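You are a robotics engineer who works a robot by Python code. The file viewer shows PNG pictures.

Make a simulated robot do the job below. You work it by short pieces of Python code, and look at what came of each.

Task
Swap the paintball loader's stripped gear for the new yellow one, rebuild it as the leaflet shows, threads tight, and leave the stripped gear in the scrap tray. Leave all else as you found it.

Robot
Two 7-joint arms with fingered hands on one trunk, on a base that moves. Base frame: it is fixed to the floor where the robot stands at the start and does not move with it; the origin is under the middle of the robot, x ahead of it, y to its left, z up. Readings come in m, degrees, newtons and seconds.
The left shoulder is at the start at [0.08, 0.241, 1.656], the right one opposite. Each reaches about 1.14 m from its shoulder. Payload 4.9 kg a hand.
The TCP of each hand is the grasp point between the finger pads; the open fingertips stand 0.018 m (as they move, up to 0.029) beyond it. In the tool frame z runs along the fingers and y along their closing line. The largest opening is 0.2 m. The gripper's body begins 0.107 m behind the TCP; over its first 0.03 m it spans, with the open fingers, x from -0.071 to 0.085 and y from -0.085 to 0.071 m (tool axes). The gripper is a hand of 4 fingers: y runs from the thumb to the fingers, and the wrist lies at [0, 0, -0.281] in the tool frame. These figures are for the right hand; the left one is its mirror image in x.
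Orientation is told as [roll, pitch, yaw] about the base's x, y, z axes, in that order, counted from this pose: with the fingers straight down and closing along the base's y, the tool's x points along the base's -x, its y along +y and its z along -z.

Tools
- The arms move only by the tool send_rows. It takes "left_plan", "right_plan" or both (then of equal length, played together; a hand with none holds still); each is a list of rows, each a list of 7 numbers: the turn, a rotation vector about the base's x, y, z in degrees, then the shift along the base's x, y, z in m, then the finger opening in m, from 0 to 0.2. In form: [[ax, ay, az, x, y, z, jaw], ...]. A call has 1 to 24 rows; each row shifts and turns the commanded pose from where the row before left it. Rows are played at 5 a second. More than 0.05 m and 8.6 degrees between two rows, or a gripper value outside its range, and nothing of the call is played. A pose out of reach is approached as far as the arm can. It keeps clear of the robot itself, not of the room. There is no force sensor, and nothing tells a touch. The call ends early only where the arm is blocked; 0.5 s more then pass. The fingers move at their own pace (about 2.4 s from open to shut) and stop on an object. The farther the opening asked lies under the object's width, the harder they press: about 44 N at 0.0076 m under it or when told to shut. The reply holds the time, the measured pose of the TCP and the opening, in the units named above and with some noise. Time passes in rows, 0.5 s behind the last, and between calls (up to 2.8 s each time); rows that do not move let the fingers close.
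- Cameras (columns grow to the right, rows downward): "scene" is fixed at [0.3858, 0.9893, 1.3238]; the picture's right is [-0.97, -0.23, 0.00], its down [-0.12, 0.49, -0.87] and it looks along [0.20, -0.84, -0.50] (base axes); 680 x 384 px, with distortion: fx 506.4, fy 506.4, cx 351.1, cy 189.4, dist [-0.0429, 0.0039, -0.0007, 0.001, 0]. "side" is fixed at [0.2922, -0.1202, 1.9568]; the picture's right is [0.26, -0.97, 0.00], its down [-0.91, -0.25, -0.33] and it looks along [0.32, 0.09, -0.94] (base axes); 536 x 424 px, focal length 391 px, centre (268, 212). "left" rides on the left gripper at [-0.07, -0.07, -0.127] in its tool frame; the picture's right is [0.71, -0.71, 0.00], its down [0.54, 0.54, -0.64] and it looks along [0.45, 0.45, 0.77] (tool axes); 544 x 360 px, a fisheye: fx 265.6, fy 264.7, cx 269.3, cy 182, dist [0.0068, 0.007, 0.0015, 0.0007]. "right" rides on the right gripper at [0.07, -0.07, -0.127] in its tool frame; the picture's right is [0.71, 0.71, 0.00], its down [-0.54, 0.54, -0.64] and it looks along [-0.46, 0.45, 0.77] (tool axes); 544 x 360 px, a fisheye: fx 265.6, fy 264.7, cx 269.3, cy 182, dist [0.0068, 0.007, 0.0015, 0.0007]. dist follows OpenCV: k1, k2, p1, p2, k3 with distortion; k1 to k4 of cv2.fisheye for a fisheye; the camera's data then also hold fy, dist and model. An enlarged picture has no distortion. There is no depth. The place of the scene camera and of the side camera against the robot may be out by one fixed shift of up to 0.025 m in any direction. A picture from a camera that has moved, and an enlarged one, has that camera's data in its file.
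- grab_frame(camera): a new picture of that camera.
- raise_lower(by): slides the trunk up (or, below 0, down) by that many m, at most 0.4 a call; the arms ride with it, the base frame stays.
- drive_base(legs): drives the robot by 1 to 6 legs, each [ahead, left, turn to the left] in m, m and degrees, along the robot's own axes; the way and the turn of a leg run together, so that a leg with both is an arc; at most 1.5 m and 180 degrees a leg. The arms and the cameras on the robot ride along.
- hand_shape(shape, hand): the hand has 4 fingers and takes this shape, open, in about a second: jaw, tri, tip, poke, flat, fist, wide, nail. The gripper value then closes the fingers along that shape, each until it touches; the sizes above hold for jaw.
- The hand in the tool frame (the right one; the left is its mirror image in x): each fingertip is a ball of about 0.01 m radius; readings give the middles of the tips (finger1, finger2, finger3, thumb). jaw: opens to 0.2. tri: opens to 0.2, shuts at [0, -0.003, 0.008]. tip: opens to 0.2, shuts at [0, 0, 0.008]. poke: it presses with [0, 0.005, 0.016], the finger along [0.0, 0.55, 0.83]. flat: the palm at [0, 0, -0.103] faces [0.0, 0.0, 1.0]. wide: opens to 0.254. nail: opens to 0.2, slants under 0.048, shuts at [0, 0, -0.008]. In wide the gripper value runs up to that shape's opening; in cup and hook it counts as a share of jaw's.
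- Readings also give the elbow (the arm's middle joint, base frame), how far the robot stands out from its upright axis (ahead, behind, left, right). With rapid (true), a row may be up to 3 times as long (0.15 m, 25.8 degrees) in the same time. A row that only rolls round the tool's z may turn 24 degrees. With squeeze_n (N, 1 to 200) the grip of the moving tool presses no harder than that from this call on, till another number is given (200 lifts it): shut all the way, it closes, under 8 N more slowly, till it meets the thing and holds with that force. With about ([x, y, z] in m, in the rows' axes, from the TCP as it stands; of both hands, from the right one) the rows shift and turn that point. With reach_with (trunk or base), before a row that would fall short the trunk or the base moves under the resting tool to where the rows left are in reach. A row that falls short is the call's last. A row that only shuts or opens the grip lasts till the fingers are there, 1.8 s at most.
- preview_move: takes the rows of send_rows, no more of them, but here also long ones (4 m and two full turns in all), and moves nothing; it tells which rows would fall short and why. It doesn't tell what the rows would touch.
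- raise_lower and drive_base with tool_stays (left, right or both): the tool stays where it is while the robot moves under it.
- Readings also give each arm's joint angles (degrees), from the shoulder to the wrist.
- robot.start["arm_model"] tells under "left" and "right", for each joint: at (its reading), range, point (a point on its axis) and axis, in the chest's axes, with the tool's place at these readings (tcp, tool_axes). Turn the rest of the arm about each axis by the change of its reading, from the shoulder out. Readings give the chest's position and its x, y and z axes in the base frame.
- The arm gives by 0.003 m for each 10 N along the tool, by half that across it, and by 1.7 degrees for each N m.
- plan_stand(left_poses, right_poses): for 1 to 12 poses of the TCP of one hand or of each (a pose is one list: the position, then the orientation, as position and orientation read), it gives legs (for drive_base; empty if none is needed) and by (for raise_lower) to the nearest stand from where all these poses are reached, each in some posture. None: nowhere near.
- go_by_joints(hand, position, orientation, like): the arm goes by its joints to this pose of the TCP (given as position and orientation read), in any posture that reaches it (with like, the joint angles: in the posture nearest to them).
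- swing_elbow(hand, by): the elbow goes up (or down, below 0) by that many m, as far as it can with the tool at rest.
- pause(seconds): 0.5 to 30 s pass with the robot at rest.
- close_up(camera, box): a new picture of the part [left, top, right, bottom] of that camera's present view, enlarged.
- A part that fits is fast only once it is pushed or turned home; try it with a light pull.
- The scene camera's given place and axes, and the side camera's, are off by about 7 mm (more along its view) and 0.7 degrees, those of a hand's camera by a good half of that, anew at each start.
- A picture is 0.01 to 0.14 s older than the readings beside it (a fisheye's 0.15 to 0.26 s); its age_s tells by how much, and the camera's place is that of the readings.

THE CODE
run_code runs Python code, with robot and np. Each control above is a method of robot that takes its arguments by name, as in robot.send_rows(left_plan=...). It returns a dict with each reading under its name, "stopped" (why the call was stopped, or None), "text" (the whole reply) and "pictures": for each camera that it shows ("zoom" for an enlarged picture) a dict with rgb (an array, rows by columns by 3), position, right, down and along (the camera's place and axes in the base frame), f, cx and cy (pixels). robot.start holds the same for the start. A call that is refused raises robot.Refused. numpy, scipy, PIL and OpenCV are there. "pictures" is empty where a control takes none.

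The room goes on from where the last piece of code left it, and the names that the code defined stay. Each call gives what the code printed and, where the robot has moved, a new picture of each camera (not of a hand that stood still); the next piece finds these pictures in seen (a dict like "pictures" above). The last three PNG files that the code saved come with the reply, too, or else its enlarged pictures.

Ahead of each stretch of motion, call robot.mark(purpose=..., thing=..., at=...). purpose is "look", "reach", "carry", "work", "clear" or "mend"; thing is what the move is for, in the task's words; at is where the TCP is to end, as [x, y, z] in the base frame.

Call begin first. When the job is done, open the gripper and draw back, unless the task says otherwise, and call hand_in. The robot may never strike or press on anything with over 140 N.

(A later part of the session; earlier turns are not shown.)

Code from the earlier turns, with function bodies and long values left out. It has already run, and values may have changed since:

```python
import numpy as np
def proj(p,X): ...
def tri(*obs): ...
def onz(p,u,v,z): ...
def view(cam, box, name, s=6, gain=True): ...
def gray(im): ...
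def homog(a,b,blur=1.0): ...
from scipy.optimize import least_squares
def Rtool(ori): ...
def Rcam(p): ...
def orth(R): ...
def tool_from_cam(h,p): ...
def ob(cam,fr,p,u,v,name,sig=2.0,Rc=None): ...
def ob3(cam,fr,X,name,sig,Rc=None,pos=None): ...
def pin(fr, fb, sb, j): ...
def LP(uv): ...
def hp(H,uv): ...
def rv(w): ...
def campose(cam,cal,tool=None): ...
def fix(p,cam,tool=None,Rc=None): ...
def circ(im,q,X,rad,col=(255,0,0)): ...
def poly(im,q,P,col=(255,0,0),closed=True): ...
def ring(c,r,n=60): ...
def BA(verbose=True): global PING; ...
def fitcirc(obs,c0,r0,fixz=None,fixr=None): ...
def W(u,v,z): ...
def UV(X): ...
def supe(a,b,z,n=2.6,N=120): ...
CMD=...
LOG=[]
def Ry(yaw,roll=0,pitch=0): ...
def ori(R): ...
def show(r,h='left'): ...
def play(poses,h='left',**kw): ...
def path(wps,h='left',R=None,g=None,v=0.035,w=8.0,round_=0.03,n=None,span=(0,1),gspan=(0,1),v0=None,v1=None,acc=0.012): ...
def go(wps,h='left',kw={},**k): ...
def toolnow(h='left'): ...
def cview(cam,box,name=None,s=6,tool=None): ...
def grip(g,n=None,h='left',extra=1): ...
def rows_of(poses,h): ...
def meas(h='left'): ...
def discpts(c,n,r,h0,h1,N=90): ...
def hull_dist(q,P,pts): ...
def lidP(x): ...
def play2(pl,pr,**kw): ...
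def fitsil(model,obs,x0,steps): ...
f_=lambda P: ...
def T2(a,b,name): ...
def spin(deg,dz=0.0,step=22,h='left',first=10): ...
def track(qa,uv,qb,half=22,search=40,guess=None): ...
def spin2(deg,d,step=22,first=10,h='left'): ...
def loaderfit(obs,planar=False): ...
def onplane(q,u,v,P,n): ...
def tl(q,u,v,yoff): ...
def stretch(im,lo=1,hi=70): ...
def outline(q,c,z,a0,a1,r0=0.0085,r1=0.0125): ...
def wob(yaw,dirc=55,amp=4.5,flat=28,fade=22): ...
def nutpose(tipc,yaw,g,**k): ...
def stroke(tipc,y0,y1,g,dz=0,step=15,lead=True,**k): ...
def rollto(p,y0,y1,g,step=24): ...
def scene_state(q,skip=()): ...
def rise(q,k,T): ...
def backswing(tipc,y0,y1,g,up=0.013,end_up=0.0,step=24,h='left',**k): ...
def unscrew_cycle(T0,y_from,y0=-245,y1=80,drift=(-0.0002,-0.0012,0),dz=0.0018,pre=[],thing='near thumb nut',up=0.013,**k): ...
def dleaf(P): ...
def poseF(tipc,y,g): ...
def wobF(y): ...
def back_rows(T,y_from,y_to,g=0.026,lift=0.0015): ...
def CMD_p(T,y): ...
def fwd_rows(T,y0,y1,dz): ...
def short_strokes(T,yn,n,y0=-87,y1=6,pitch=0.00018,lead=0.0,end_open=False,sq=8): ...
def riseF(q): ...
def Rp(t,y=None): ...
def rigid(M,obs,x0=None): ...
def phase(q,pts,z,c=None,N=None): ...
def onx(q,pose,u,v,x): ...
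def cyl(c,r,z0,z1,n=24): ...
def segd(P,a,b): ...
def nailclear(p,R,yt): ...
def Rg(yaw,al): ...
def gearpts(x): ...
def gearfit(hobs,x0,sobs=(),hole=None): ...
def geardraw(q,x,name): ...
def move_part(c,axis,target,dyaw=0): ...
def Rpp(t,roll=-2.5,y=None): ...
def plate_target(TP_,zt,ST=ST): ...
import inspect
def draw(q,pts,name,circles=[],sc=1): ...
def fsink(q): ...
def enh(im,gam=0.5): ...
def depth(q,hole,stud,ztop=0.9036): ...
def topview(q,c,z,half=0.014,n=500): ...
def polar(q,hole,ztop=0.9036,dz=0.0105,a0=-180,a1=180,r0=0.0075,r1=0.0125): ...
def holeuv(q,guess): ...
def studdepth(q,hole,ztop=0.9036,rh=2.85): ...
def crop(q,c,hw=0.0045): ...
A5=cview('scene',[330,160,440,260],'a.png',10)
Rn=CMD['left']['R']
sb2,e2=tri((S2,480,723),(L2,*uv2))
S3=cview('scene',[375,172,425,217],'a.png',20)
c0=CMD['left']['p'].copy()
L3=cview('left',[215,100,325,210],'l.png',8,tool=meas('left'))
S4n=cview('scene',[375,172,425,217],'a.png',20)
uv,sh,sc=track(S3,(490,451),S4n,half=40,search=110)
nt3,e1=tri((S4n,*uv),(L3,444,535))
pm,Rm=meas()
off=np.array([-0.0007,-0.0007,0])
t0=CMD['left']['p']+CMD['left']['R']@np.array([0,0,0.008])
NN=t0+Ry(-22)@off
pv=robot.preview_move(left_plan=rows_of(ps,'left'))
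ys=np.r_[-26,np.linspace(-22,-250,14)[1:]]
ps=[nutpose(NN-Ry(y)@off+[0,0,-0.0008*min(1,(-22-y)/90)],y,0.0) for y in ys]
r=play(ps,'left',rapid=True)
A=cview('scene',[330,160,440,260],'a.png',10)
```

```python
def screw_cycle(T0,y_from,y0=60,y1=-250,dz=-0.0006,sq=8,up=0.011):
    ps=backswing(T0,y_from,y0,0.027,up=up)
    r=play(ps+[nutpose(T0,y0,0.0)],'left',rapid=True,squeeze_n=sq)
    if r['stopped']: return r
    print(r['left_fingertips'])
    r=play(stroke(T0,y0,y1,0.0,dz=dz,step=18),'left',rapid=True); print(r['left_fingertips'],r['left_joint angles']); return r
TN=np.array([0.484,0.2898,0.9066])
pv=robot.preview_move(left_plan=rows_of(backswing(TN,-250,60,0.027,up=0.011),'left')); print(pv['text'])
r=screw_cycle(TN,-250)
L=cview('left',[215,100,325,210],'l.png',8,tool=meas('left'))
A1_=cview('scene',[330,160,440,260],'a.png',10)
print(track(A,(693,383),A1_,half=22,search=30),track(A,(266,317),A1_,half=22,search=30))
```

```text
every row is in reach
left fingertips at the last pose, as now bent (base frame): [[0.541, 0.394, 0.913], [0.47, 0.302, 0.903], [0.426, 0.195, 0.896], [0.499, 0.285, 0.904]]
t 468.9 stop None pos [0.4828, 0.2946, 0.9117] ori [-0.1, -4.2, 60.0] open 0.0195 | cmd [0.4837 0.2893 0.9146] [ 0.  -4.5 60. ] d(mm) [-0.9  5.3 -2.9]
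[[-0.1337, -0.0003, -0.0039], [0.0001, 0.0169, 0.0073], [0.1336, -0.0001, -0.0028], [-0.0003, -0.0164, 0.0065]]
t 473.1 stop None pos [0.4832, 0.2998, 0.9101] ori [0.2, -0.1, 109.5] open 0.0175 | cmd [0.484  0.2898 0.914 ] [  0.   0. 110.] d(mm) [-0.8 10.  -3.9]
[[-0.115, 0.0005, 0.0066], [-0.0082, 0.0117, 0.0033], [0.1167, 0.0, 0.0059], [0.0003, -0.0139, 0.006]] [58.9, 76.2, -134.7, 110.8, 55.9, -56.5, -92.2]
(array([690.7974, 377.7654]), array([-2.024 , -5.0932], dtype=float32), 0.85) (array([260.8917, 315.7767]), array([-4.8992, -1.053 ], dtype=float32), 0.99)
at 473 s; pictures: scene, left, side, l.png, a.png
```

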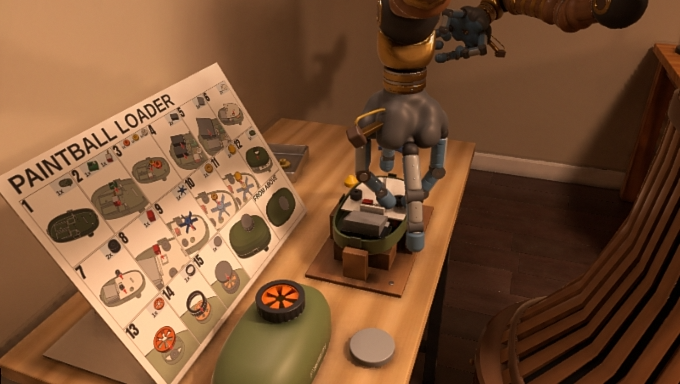

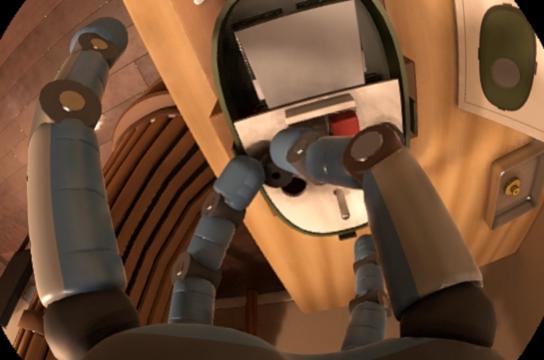

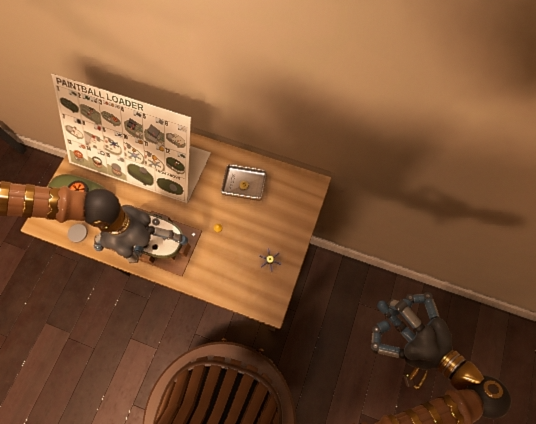

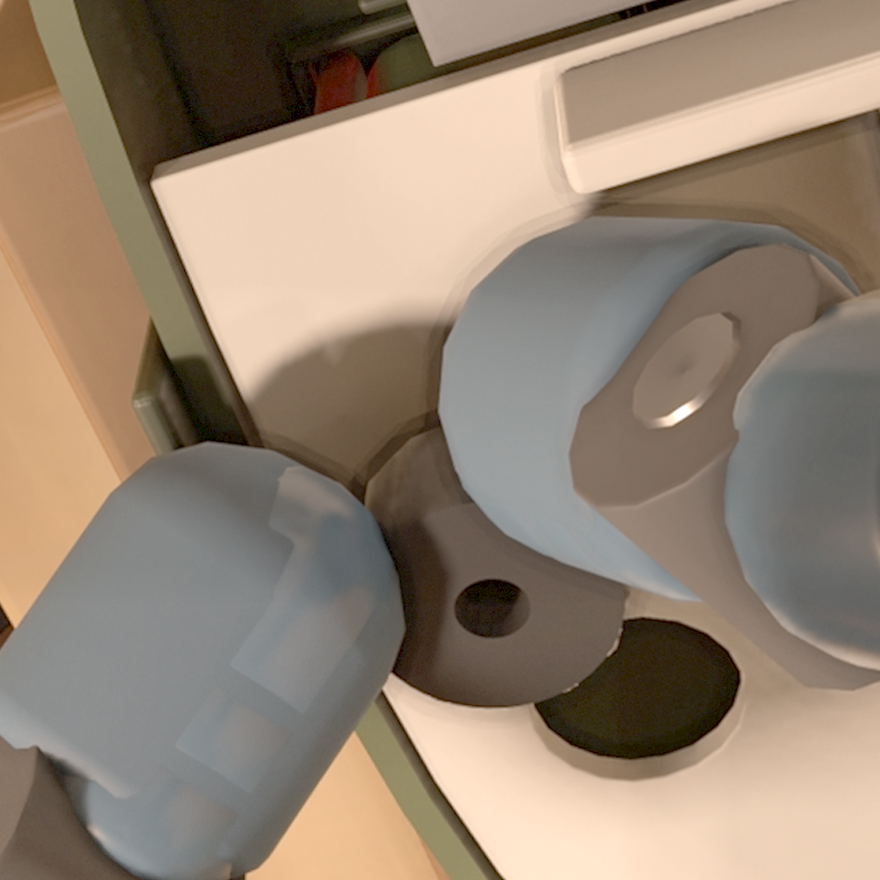

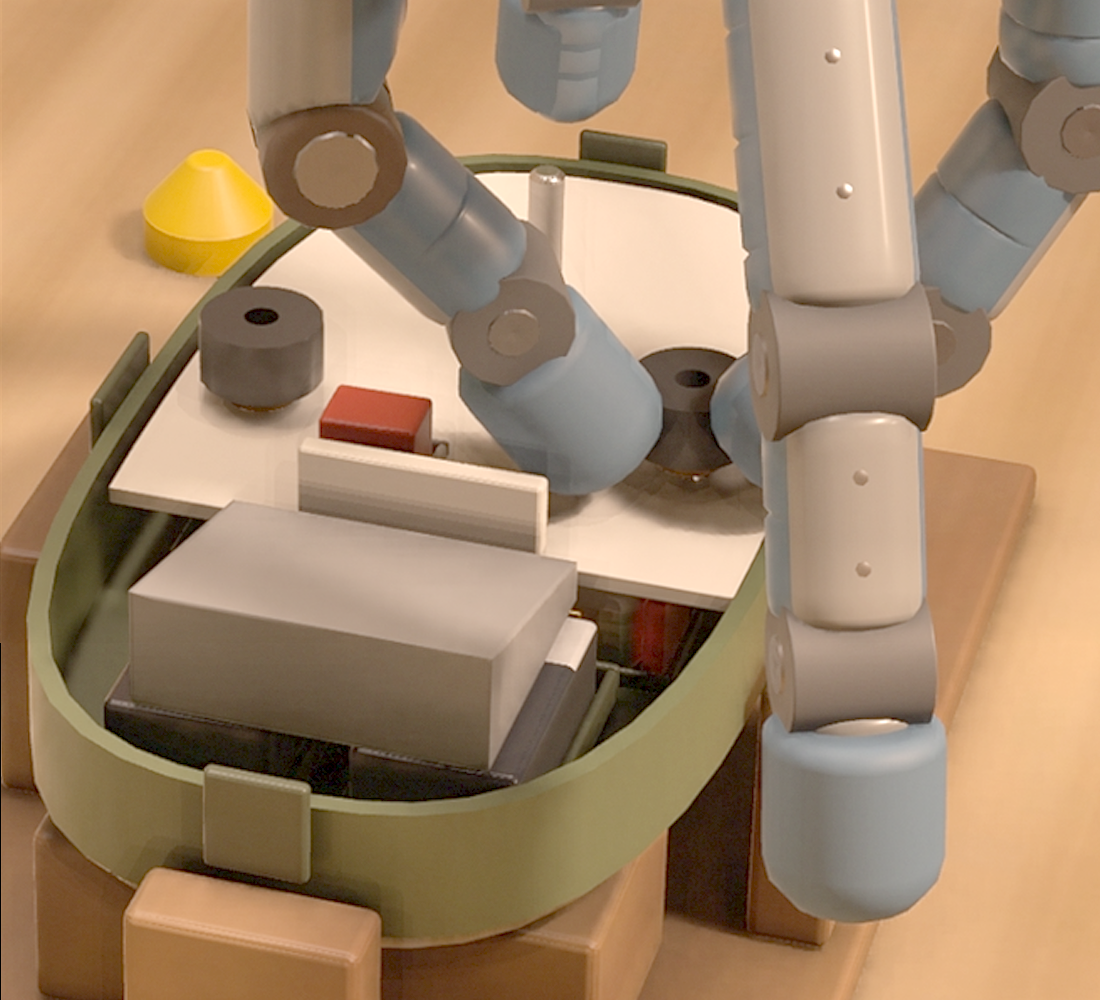

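```python
r=play([(CMD['left']['p'],CMD['left']['R'],0.027)],'left'); print(r['left_fingertips'],r['left_elbow'],r['chest position'])
L=cview('left',[215,100,325,210],'l.png',8,tool=meas('left'))
A=cview('scene',[330,160,440,260],'a.png',10)
print(r['text'])
```

```text
t 474.4 stop None pos [0.4836, 0.294, 0.9108] ori [0.1, 0.3, 110.1] open 0.028 | cmd [0.484  0.2898 0.914 ] [  0.   0. 110.] d(mm) [-0.4  4.2 -3.2]
[[-0.144, -0.0008, -0.0108], [0.0036, 0.0274, 0.0096], [0.1449, -0.0002, -0.0117], [0.0001, -0.0239, 0.0073]] [0.3255, 0.5904, 1.4388] [0.0038, 0.0006, 1.5767]
time_s: 474.4
left_position: [0.4836, 0.294, 0.9108]
left_orientation: [0.1, 0.3, 110.1]
left_opening: 0.028
left_shape: tip
left_fingertips: [[-0.144, -0.0008, -0.0108], [0.0036, 0.0274, 0.0096], [0.1449, -0.0002, -0.0117], [0.0001, -0.0239, 0.0073]]
left_joint angles: [58.9, 75.9, -134.6, 110.9, 55.6, -56.4, -91.6]
left_elbow: [0.3255, 0.5904, 1.4388]
right_position: [0.4788, -0.3772, 0.952]
right_orientation: [64.9, 0.0, -35.3]
right_opening: 0.0001
right_shape: poke
right_fingertips: [[0.0339, -0.0008, -0.0386], [-0.0001, 0.0348, -0.0389], [-0.0339, -0.0003, -0.039], [0.0006, -0.0004, 0.0078]]
right_joint angles: [86.0, -4.1, -29.6, 91.6, 60.7, -108.2, -101.3]
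right_elbow: [0.101, -0.2409, 1.1268]
left joints allow a turn about the tool's z of: [90.0, -310.0]
trunk travel left (down, up): [-0.594, 0.246]
robot x, y, heading: [-0.0003, -0.0006, -0.1]
stands out: [0.562, 0.3, 0.678, 0.647]
chest position: [0.0038, 0.0006, 1.5767]
chest axes: [[1.0, 0.0, -0.0028], [0.0, 1.0, -0.0006], [0.0028, 0.0006, 1.0]]
at 474 s; pictures: scene, left, side, l.png, a.png
```

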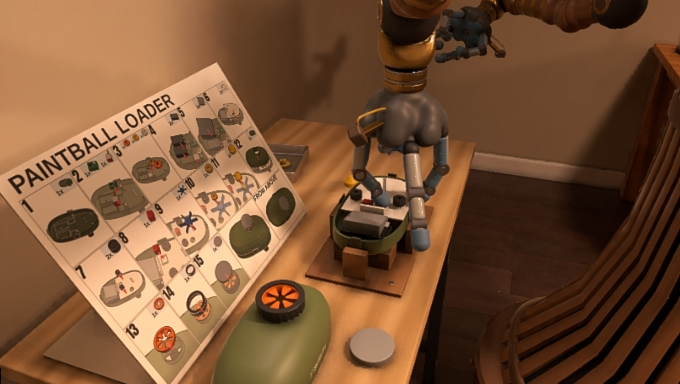

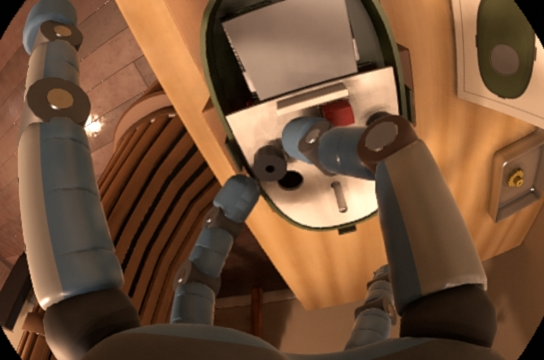

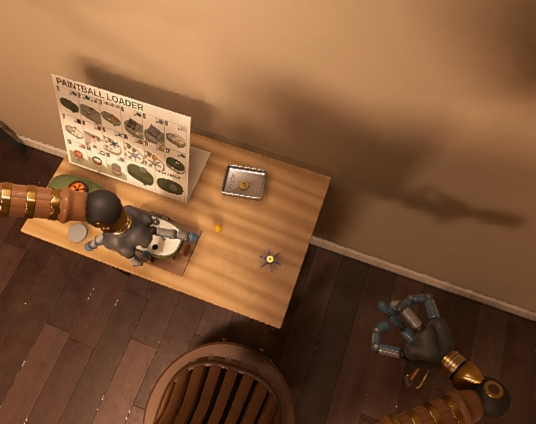

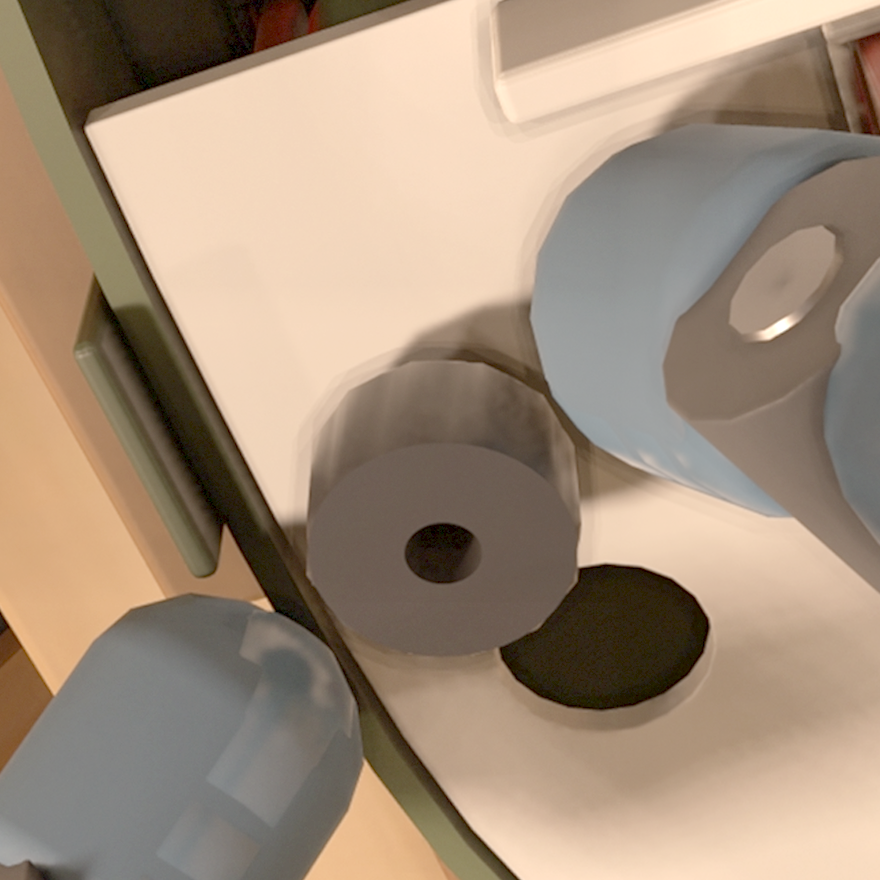

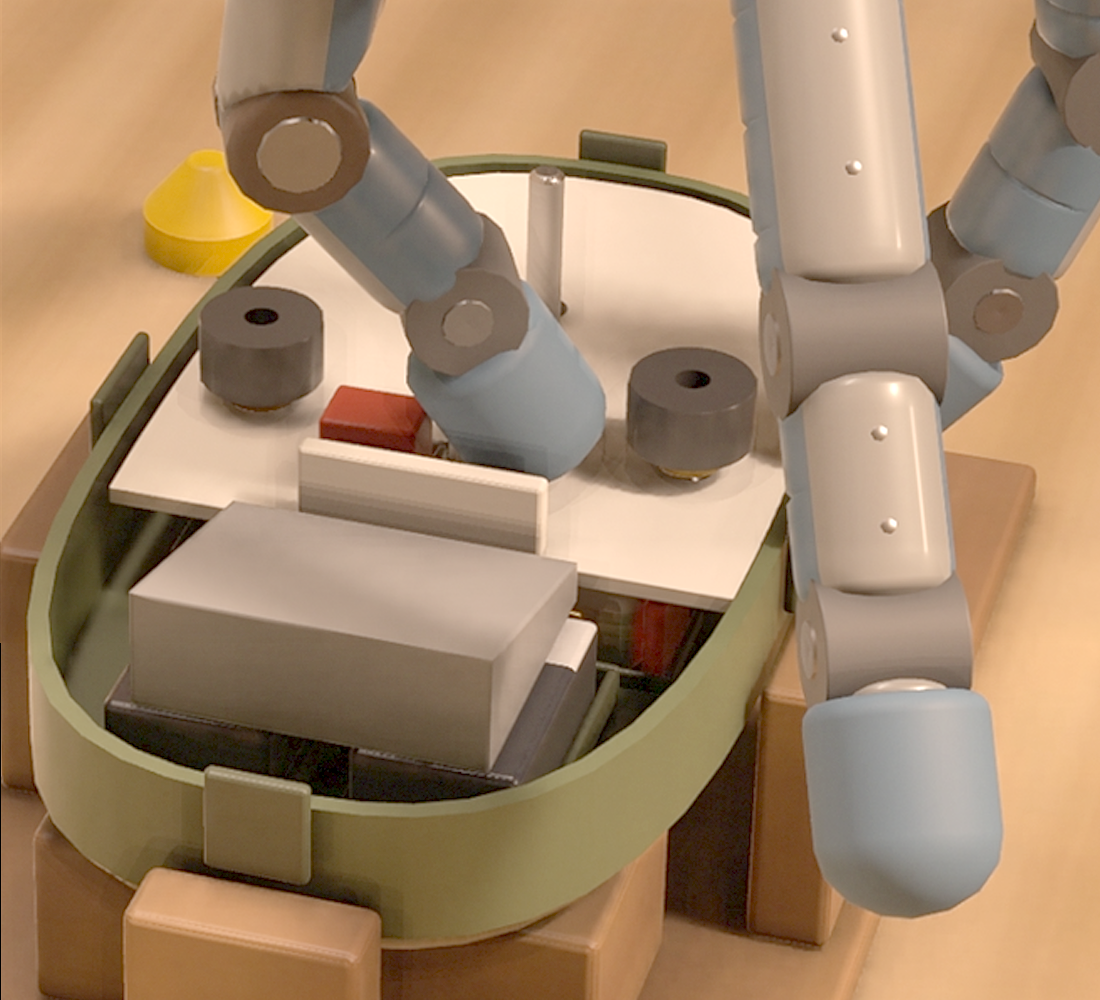

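```python
nt,e=tri((A,692,379),(L,443,552)); pm,Rm=meas(); print(nt,e,'in tool',Rm.T@(nt-pm))
PT={'far':((266,317),0.9036),'shaft':((559,181),0.9147),'rib0':((300,445),0.901),'rib1':((540,489),0.901),'ramp0':((117,590),0.906),'ramp1':((472,663),0.906),'pl0':((110,488),0.889),'tabF':((645,148),0.895),'tabR':((235,775),0.895)}
def shellpose(q,skip=()):
    """planar move of the shell from picture A5 to q"""
    Ms,Us=[],[]
    for k,(uv,z) in PT.items():
        if k in skip: continue
        u,sh,sc=track(A5,uv,q,half=22,search=40)
        if sc>0.8: Ms.append(onz(A5,*uv,z)); Us.append(u)
    Ms,Us=np.array(Ms),np.array(Us); c=np.array([0.519,0.29,0])
    T=lambda x,P:(P-c)@rv(np.array([0,0,x[2]])).T+c+[x[0],x[1],0]
    s=least_squares(lambda x:(proj(q,T(x,Ms))-Us).ravel(),[0,0,0],x_scale=[.001,.001,.01],loss='soft_l1')
    print('shell',len(Ms),'pts shift',(s.x[:2]*1000).round(1),'turn',round(np.degrees(s.x[2]),2),'rms px',round(float(np.sqrt((s.fun**2).mean())),2))
    return lambda P:T(s.x,np.array(P))
NS5=onz(A5,692,414,0.9008)
def nheight(q,uv):
    T=shellpose(q); P=T(NS5); a=proj(q,P); dz=proj(q,P+[0,0,0.001])-a; e=np.array(uv)-a
    print('stud',P,'nut top over stud top mm',round(float(e@dz/(dz@dz)),2),'side px',round(float(np.cross(dz,e)/np.linalg.norm(dz)),1)); return P
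P=nheight(A,(692,379))
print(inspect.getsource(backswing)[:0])
```

```text
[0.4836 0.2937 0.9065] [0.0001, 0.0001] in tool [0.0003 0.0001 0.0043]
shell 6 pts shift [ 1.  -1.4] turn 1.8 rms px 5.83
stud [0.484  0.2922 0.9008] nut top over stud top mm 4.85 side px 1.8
at 474 s; pictures: none, as the robot has not moved
```

```python
def screw_cycle(T0,y_from,y0=60,y1=-250,dz=-0.0005,sq=11,up=0.011,step=13.5,opened=False):
    ps=backswing(T0,y_from,y0,0.027,up=up)
    if opened: ps=ps[1:]
    r=play(ps+[nutpose(T0,y0,0.0)],'left',rapid=True,squeeze_n=sq)
    if r['stopped']: return r
    print(r['left_fingertips']); q_=cview('left',[215,100,325,210],'l0.png',8,tool=meas('left'))
    r=play(stroke(T0,y0,y1,0.0,dz=dz,step=step),'left',rapid=True); print(r['left_fingertips'],r['left_joint angles']); return r
TN=np.array([0.4845,0.2886,0.9064])
r=screw_cycle(TN,-250,opened=True)
L=cview('left',[215,100,325,210],'l.png',8,tool=meas('left'))
A1_=cview('scene',[330,160,440,260],'a.png',10)
uv,sh,sc=track(A,(692,379),A1_,half=22,search=30); print(uv,sc); nheight(A1_,uv)
```

```text
t 479.2 stop None pos [0.4839, 0.2922, 0.9106] ori [-0.1, -4.3, 59.9] open 0.02 | cmd [0.4842 0.2881 0.9144] [ 0.  -4.5 60. ] d(mm) [-0.3  4.1 -3.8]
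[[-0.1338, 0.0002, -0.002], [-0.0002, 0.0167, 0.0077], [0.132, -0.0001, -0.0019], [0.0005, -0.0176, 0.0069]]
t 484.5 stop None pos [0.4823, 0.2945, 0.9117] ori [0.1, -0.1, 109.5] open 0.0189 | cmd [0.4845 0.2886 0.9139] [  0.   0. 110.] d(mm) [-2.2  5.9 -2.2]
[[-0.1157, -0.0004, 0.0064], [-0.0015, 0.0165, 0.0075], [0.1154, -0.0004, 0.0057], [0.0005, -0.0176, 0.0069]] [57.6, 77.2, -135.4, 111.2, 56.0, -55.6, -90.5]
[694.6792 386.846 ] 0.99
shell 8 pts shift [-0.1 -1.4] turn 0.17 rms px 3.93
stud [0.483  0.2933 0.9008] nut top over stud top mm 4.16 side px -0.6
at 485 s; pictures: scene, left, side, l0.png, l.png, a.png
```

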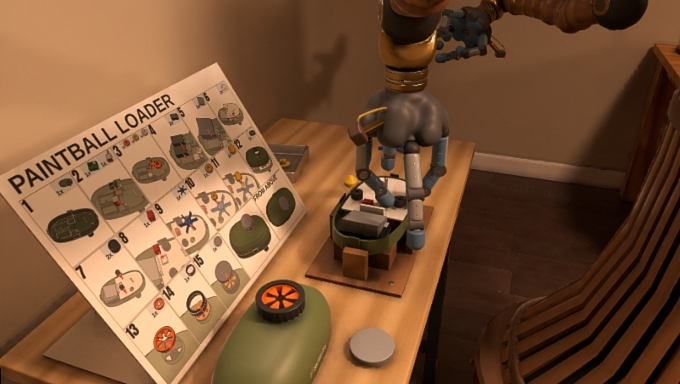

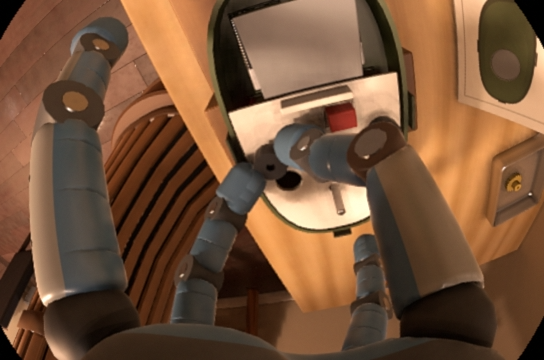

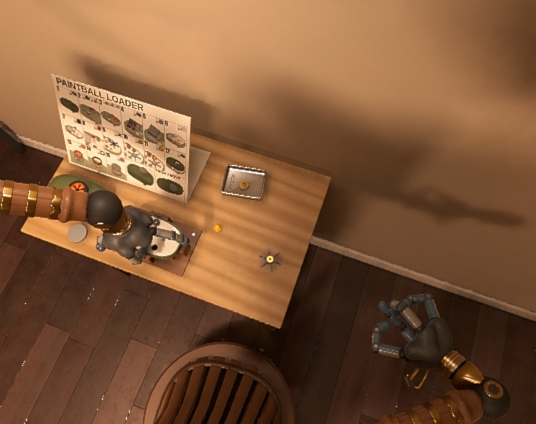

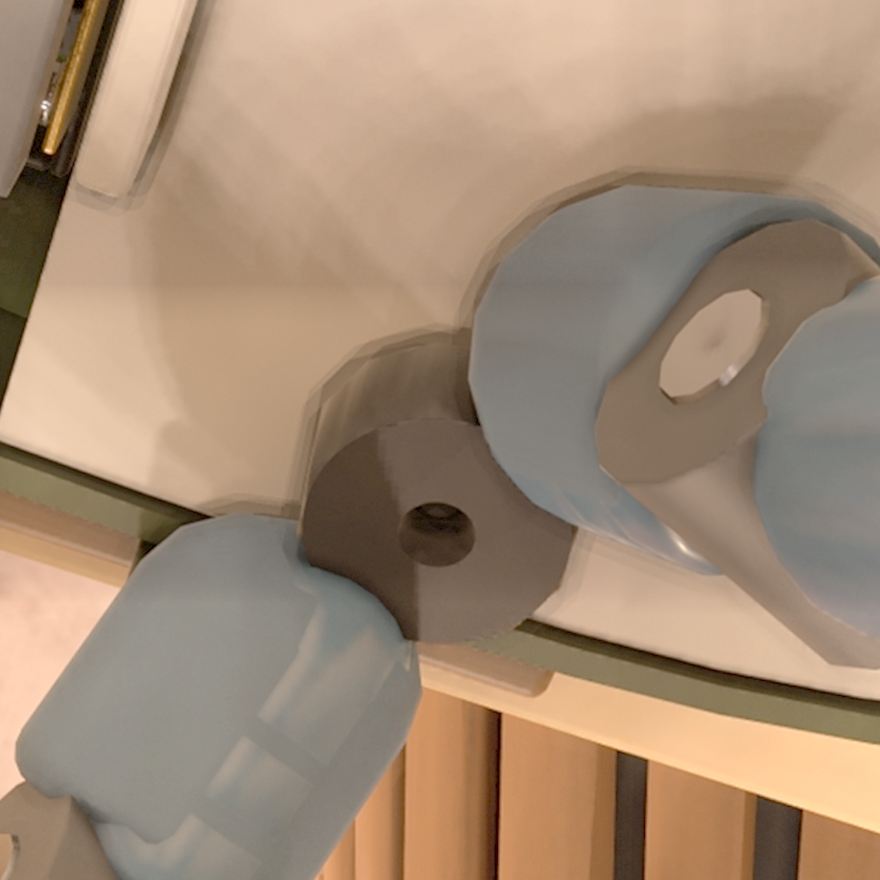

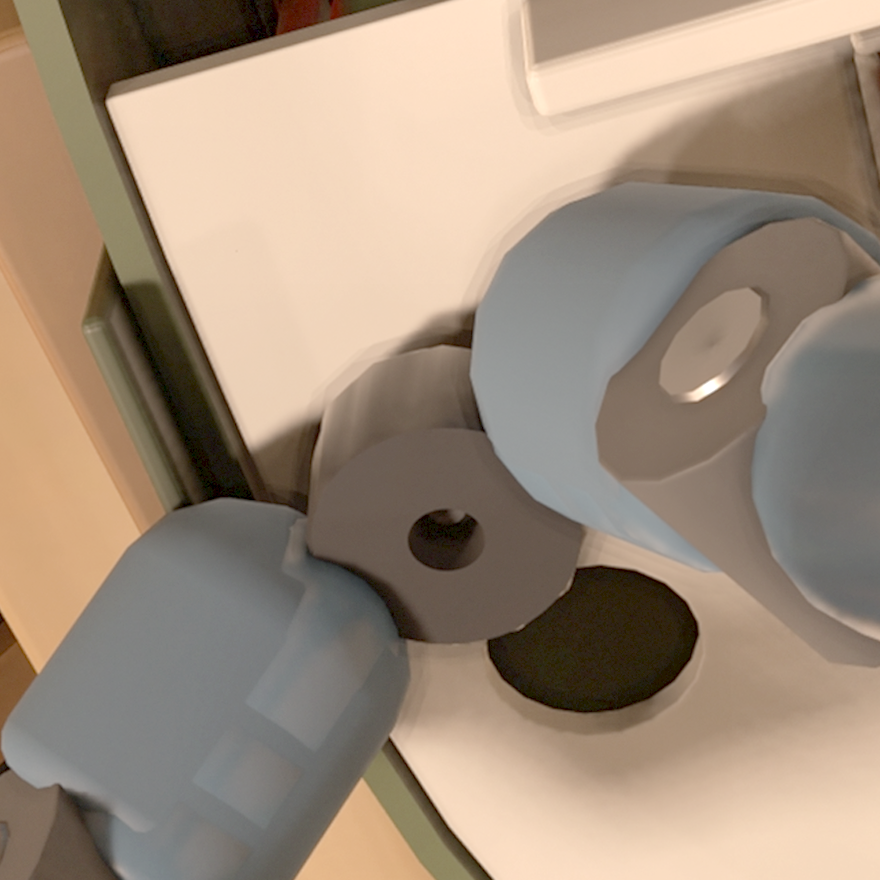

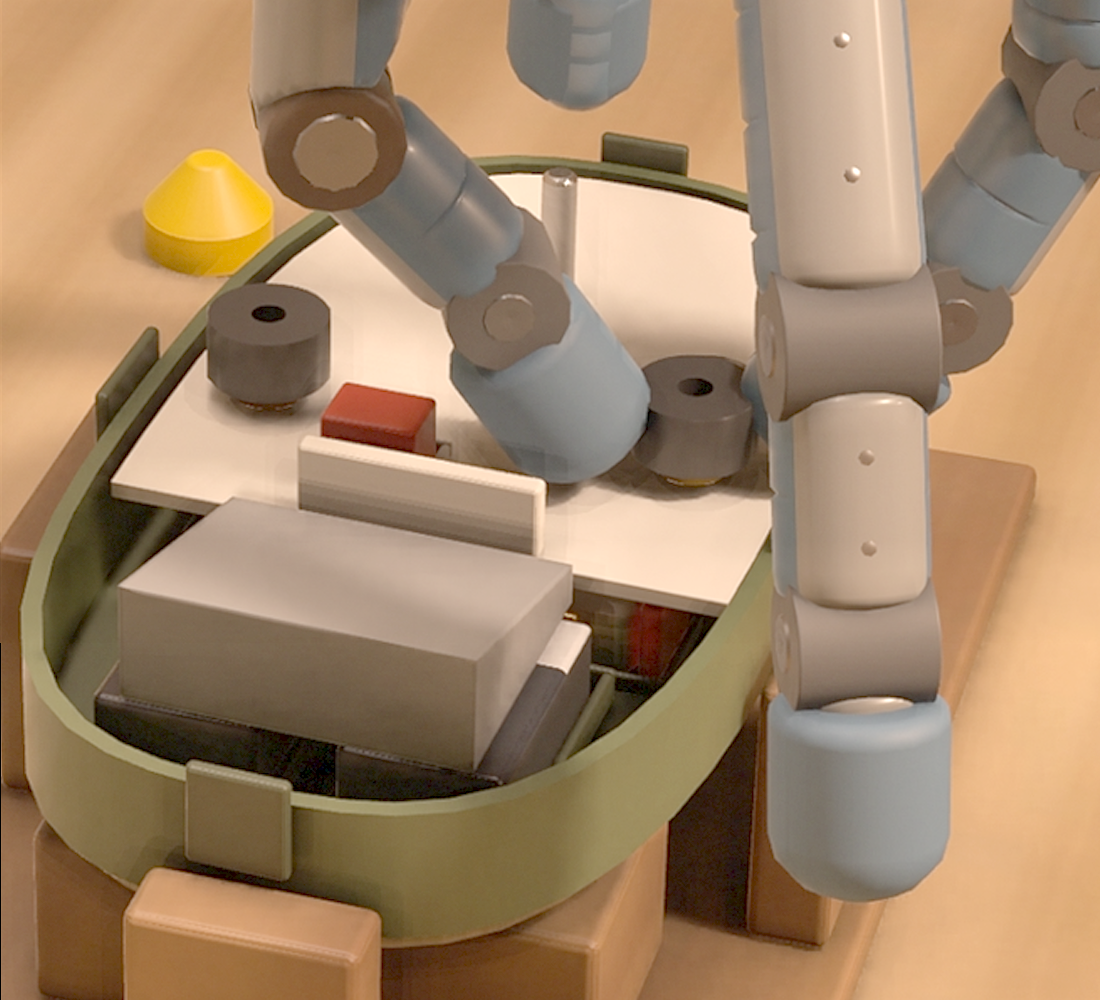

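```python
studdepth(L,(446,539),ztop=0.905)
TN=np.array([0.4845,0.2889,0.9060])
r=screw_cycle(TN,-250)
L=cview('left',[215,100,325,210],'l.png',8,tool=meas('left'))
A1_=cview('scene',[330,160,440,260],'a.png',10)
uv,sh,sc=track(A,(692,379),A1_,half=22,search=30); print(uv,sc); P=nheight(A1_,uv)
for du in ((0,0),(0,-12)): studdepth(L,np.array((446,533))+du,ztop=0.9044)
```

```text
hole [0.4822 0.2935 0.905 ] [446. 540.] depth 4.13 side 0.08 scores 0.72 0.44
t 490.3 stop None pos [0.4818, 0.2916, 0.9123] ori [0.0, -4.3, 60.1] open 0.0171 | cmd [0.4842 0.2884 0.914 ] [ 0.  -4.5 60. ] d(mm) [-2.4  3.2 -1.7]
[[-0.1307, 0.0002, -0.0021], [-0.0007, 0.0163, 0.0079], [0.1305, 0.0009, -0.0023], [-0.0007, -0.0168, 0.0084]]
t 495.6 stop None pos [0.4835, 0.2923, 0.9108] ori [0.1, 0.2, 109.6] open 0.0171 | cmd [0.4845 0.2889 0.9135] [  0.   0. 110.] d(mm) [-1.   3.4 -2.7]
[[-0.1156, -0.0001, 0.0053], [-0.002, 0.0163, 0.0069], [0.1162, 0.0, 0.0056], [-0.0007, -0.0168, 0.0084]] [57.7, 76.7, -135.4, 110.8, 55.9, -55.4, -90.7]
[694.2493 390.435 ] 0.97
shell 8 pts shift [-0.1 -1.3] turn 0.27 rms px 4.07
stud [0.4831 0.2932 0.9008] nut top over stud top mm 3.47 side px -0.5
hole [0.4836 0.2936 0.9044] [434. 518.] depth 3.32 side 0.03 scores 0.66 0.84
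hole [0.4836 0.2936 0.9044] [434. 518.] depth 3.32 side 0.03 scores 0.66 0.84
at 496 s; pictures: scene, side, l0.png, l.png, a.png
```

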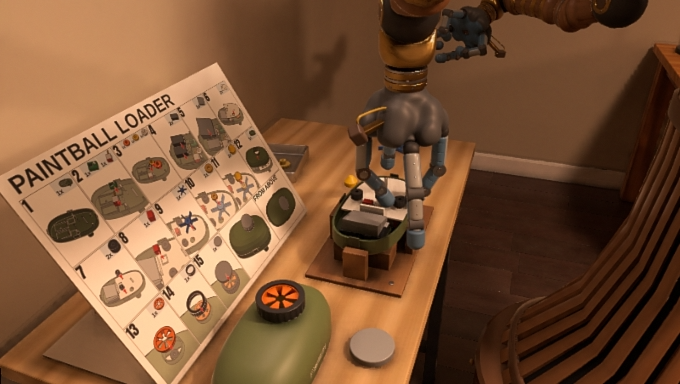

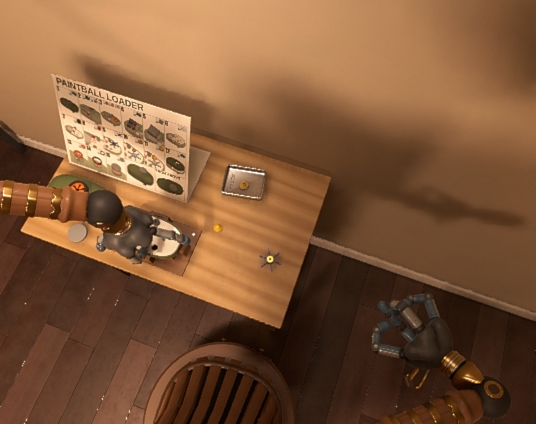

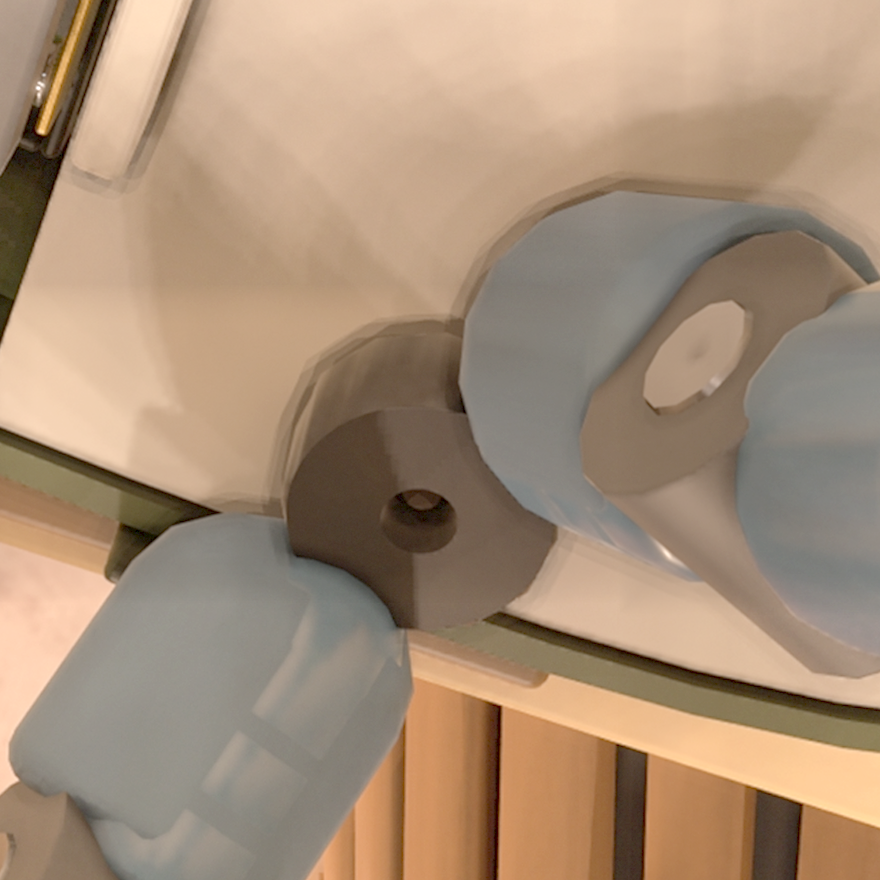

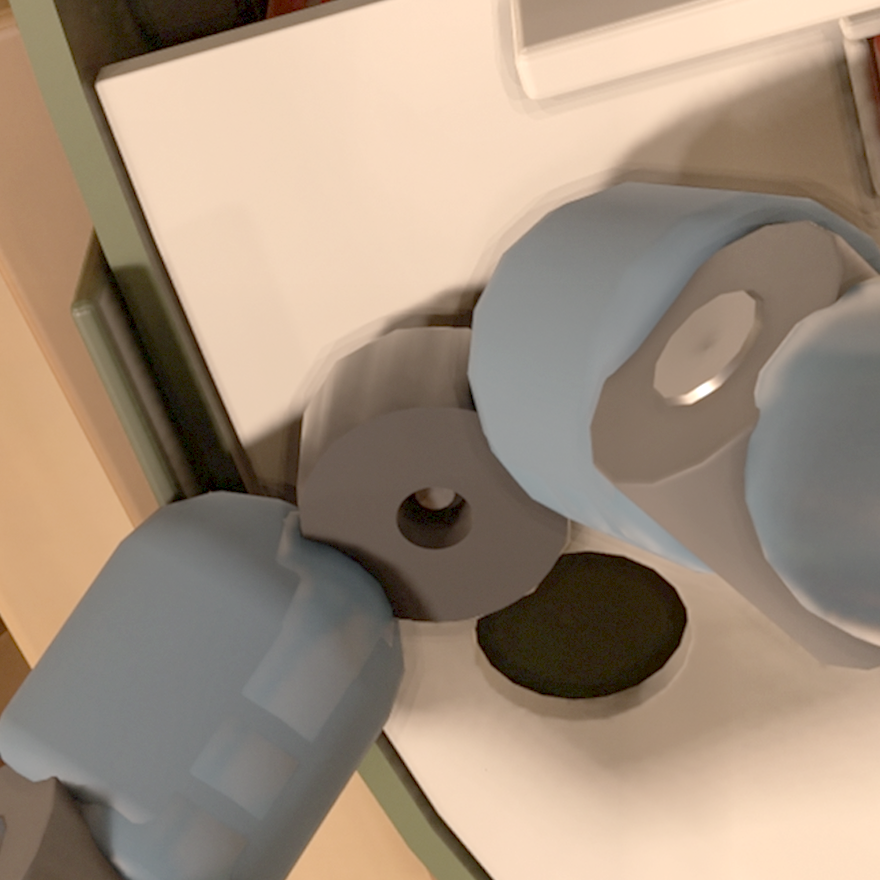

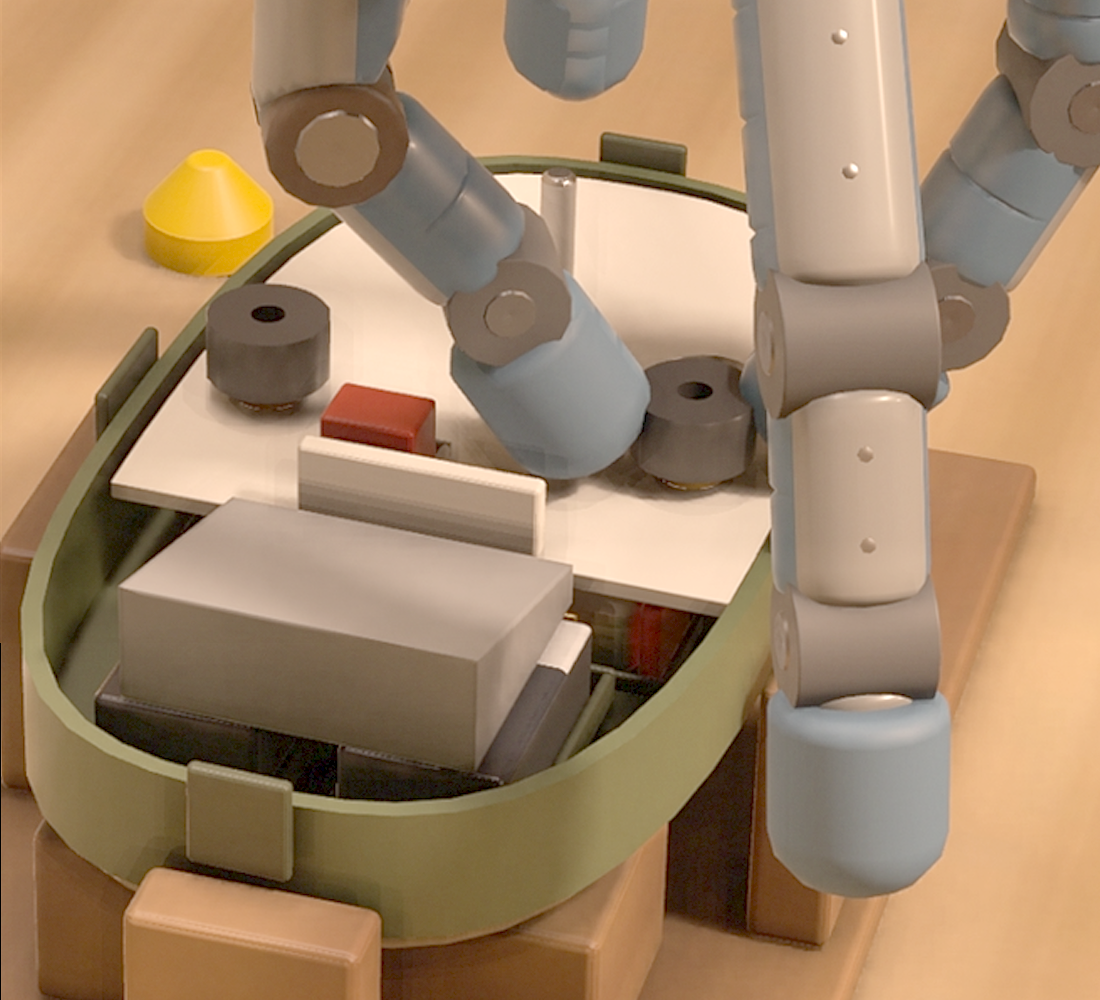

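```python
TN=np.array([0.4848,0.2893,0.9057])
r=screw_cycle(TN,-250,y0=48,y1=-178,dz=-0.0004,sq=17)
TN2=TN+[0,0,-0.0004]
N=[cview('left',[240,130,300,190],'l.png',12,tool=meas('left'))]
A1_=cview('scene',[330,160,440,260],'a.png',10)
nn=np.array([0.4833,0.2934,0.9036])
for du in ((0,0),(0,-15),(0,15)): studdepth(N[0],proj(N[0],nn)+du)
```

```text
t 500.8 stop None pos [0.483, 0.2917, 0.9105] ori [0.0, -4.6, 48.1] open 0.0202 | cmd [0.4844 0.2888 0.9137] [ 0.  -4.5 48. ] d(mm) [-1.4  2.9 -3.2]
[[-0.1425, -0.0001, -0.01], [-0.0002, 0.0185, 0.007], [0.1417, 0.0005, -0.0093], [-0.0006, -0.0154, 0.0073]]
t 504.9 stop None pos [0.4842, 0.2926, 0.9112] ori [-0.3, 0.0, -178.2] open 0.0191 | cmd [0.4848 0.2893 0.9133] [   0.    0. -178.] d(mm) [-0.6  3.3 -2.1]
[[-0.1168, 0.0001, 0.0062], [-0.0004, 0.0169, 0.0059], [0.1156, 0.0007, 0.0069], [0.0009, -0.0173, 0.0069]] [57.9, 76.4, -135.0, 110.9, 55.6, -56.4, -18.8]
hole [0.4843 0.2923 0.9036] [358. 429.] depth 2.88 side -0.04 scores 0.46 1.0
hole [0.4843 0.2923 0.9036] [358. 429.] depth 2.88 side -0.04 scores 0.46 1.0
hole [0.4843 0.2923 0.9036] [358. 429.] depth 2.88 side -0.04 scores 0.46 1.0
at 505 s; pictures: scene, left, side, l0.png, l.png, a.png
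```

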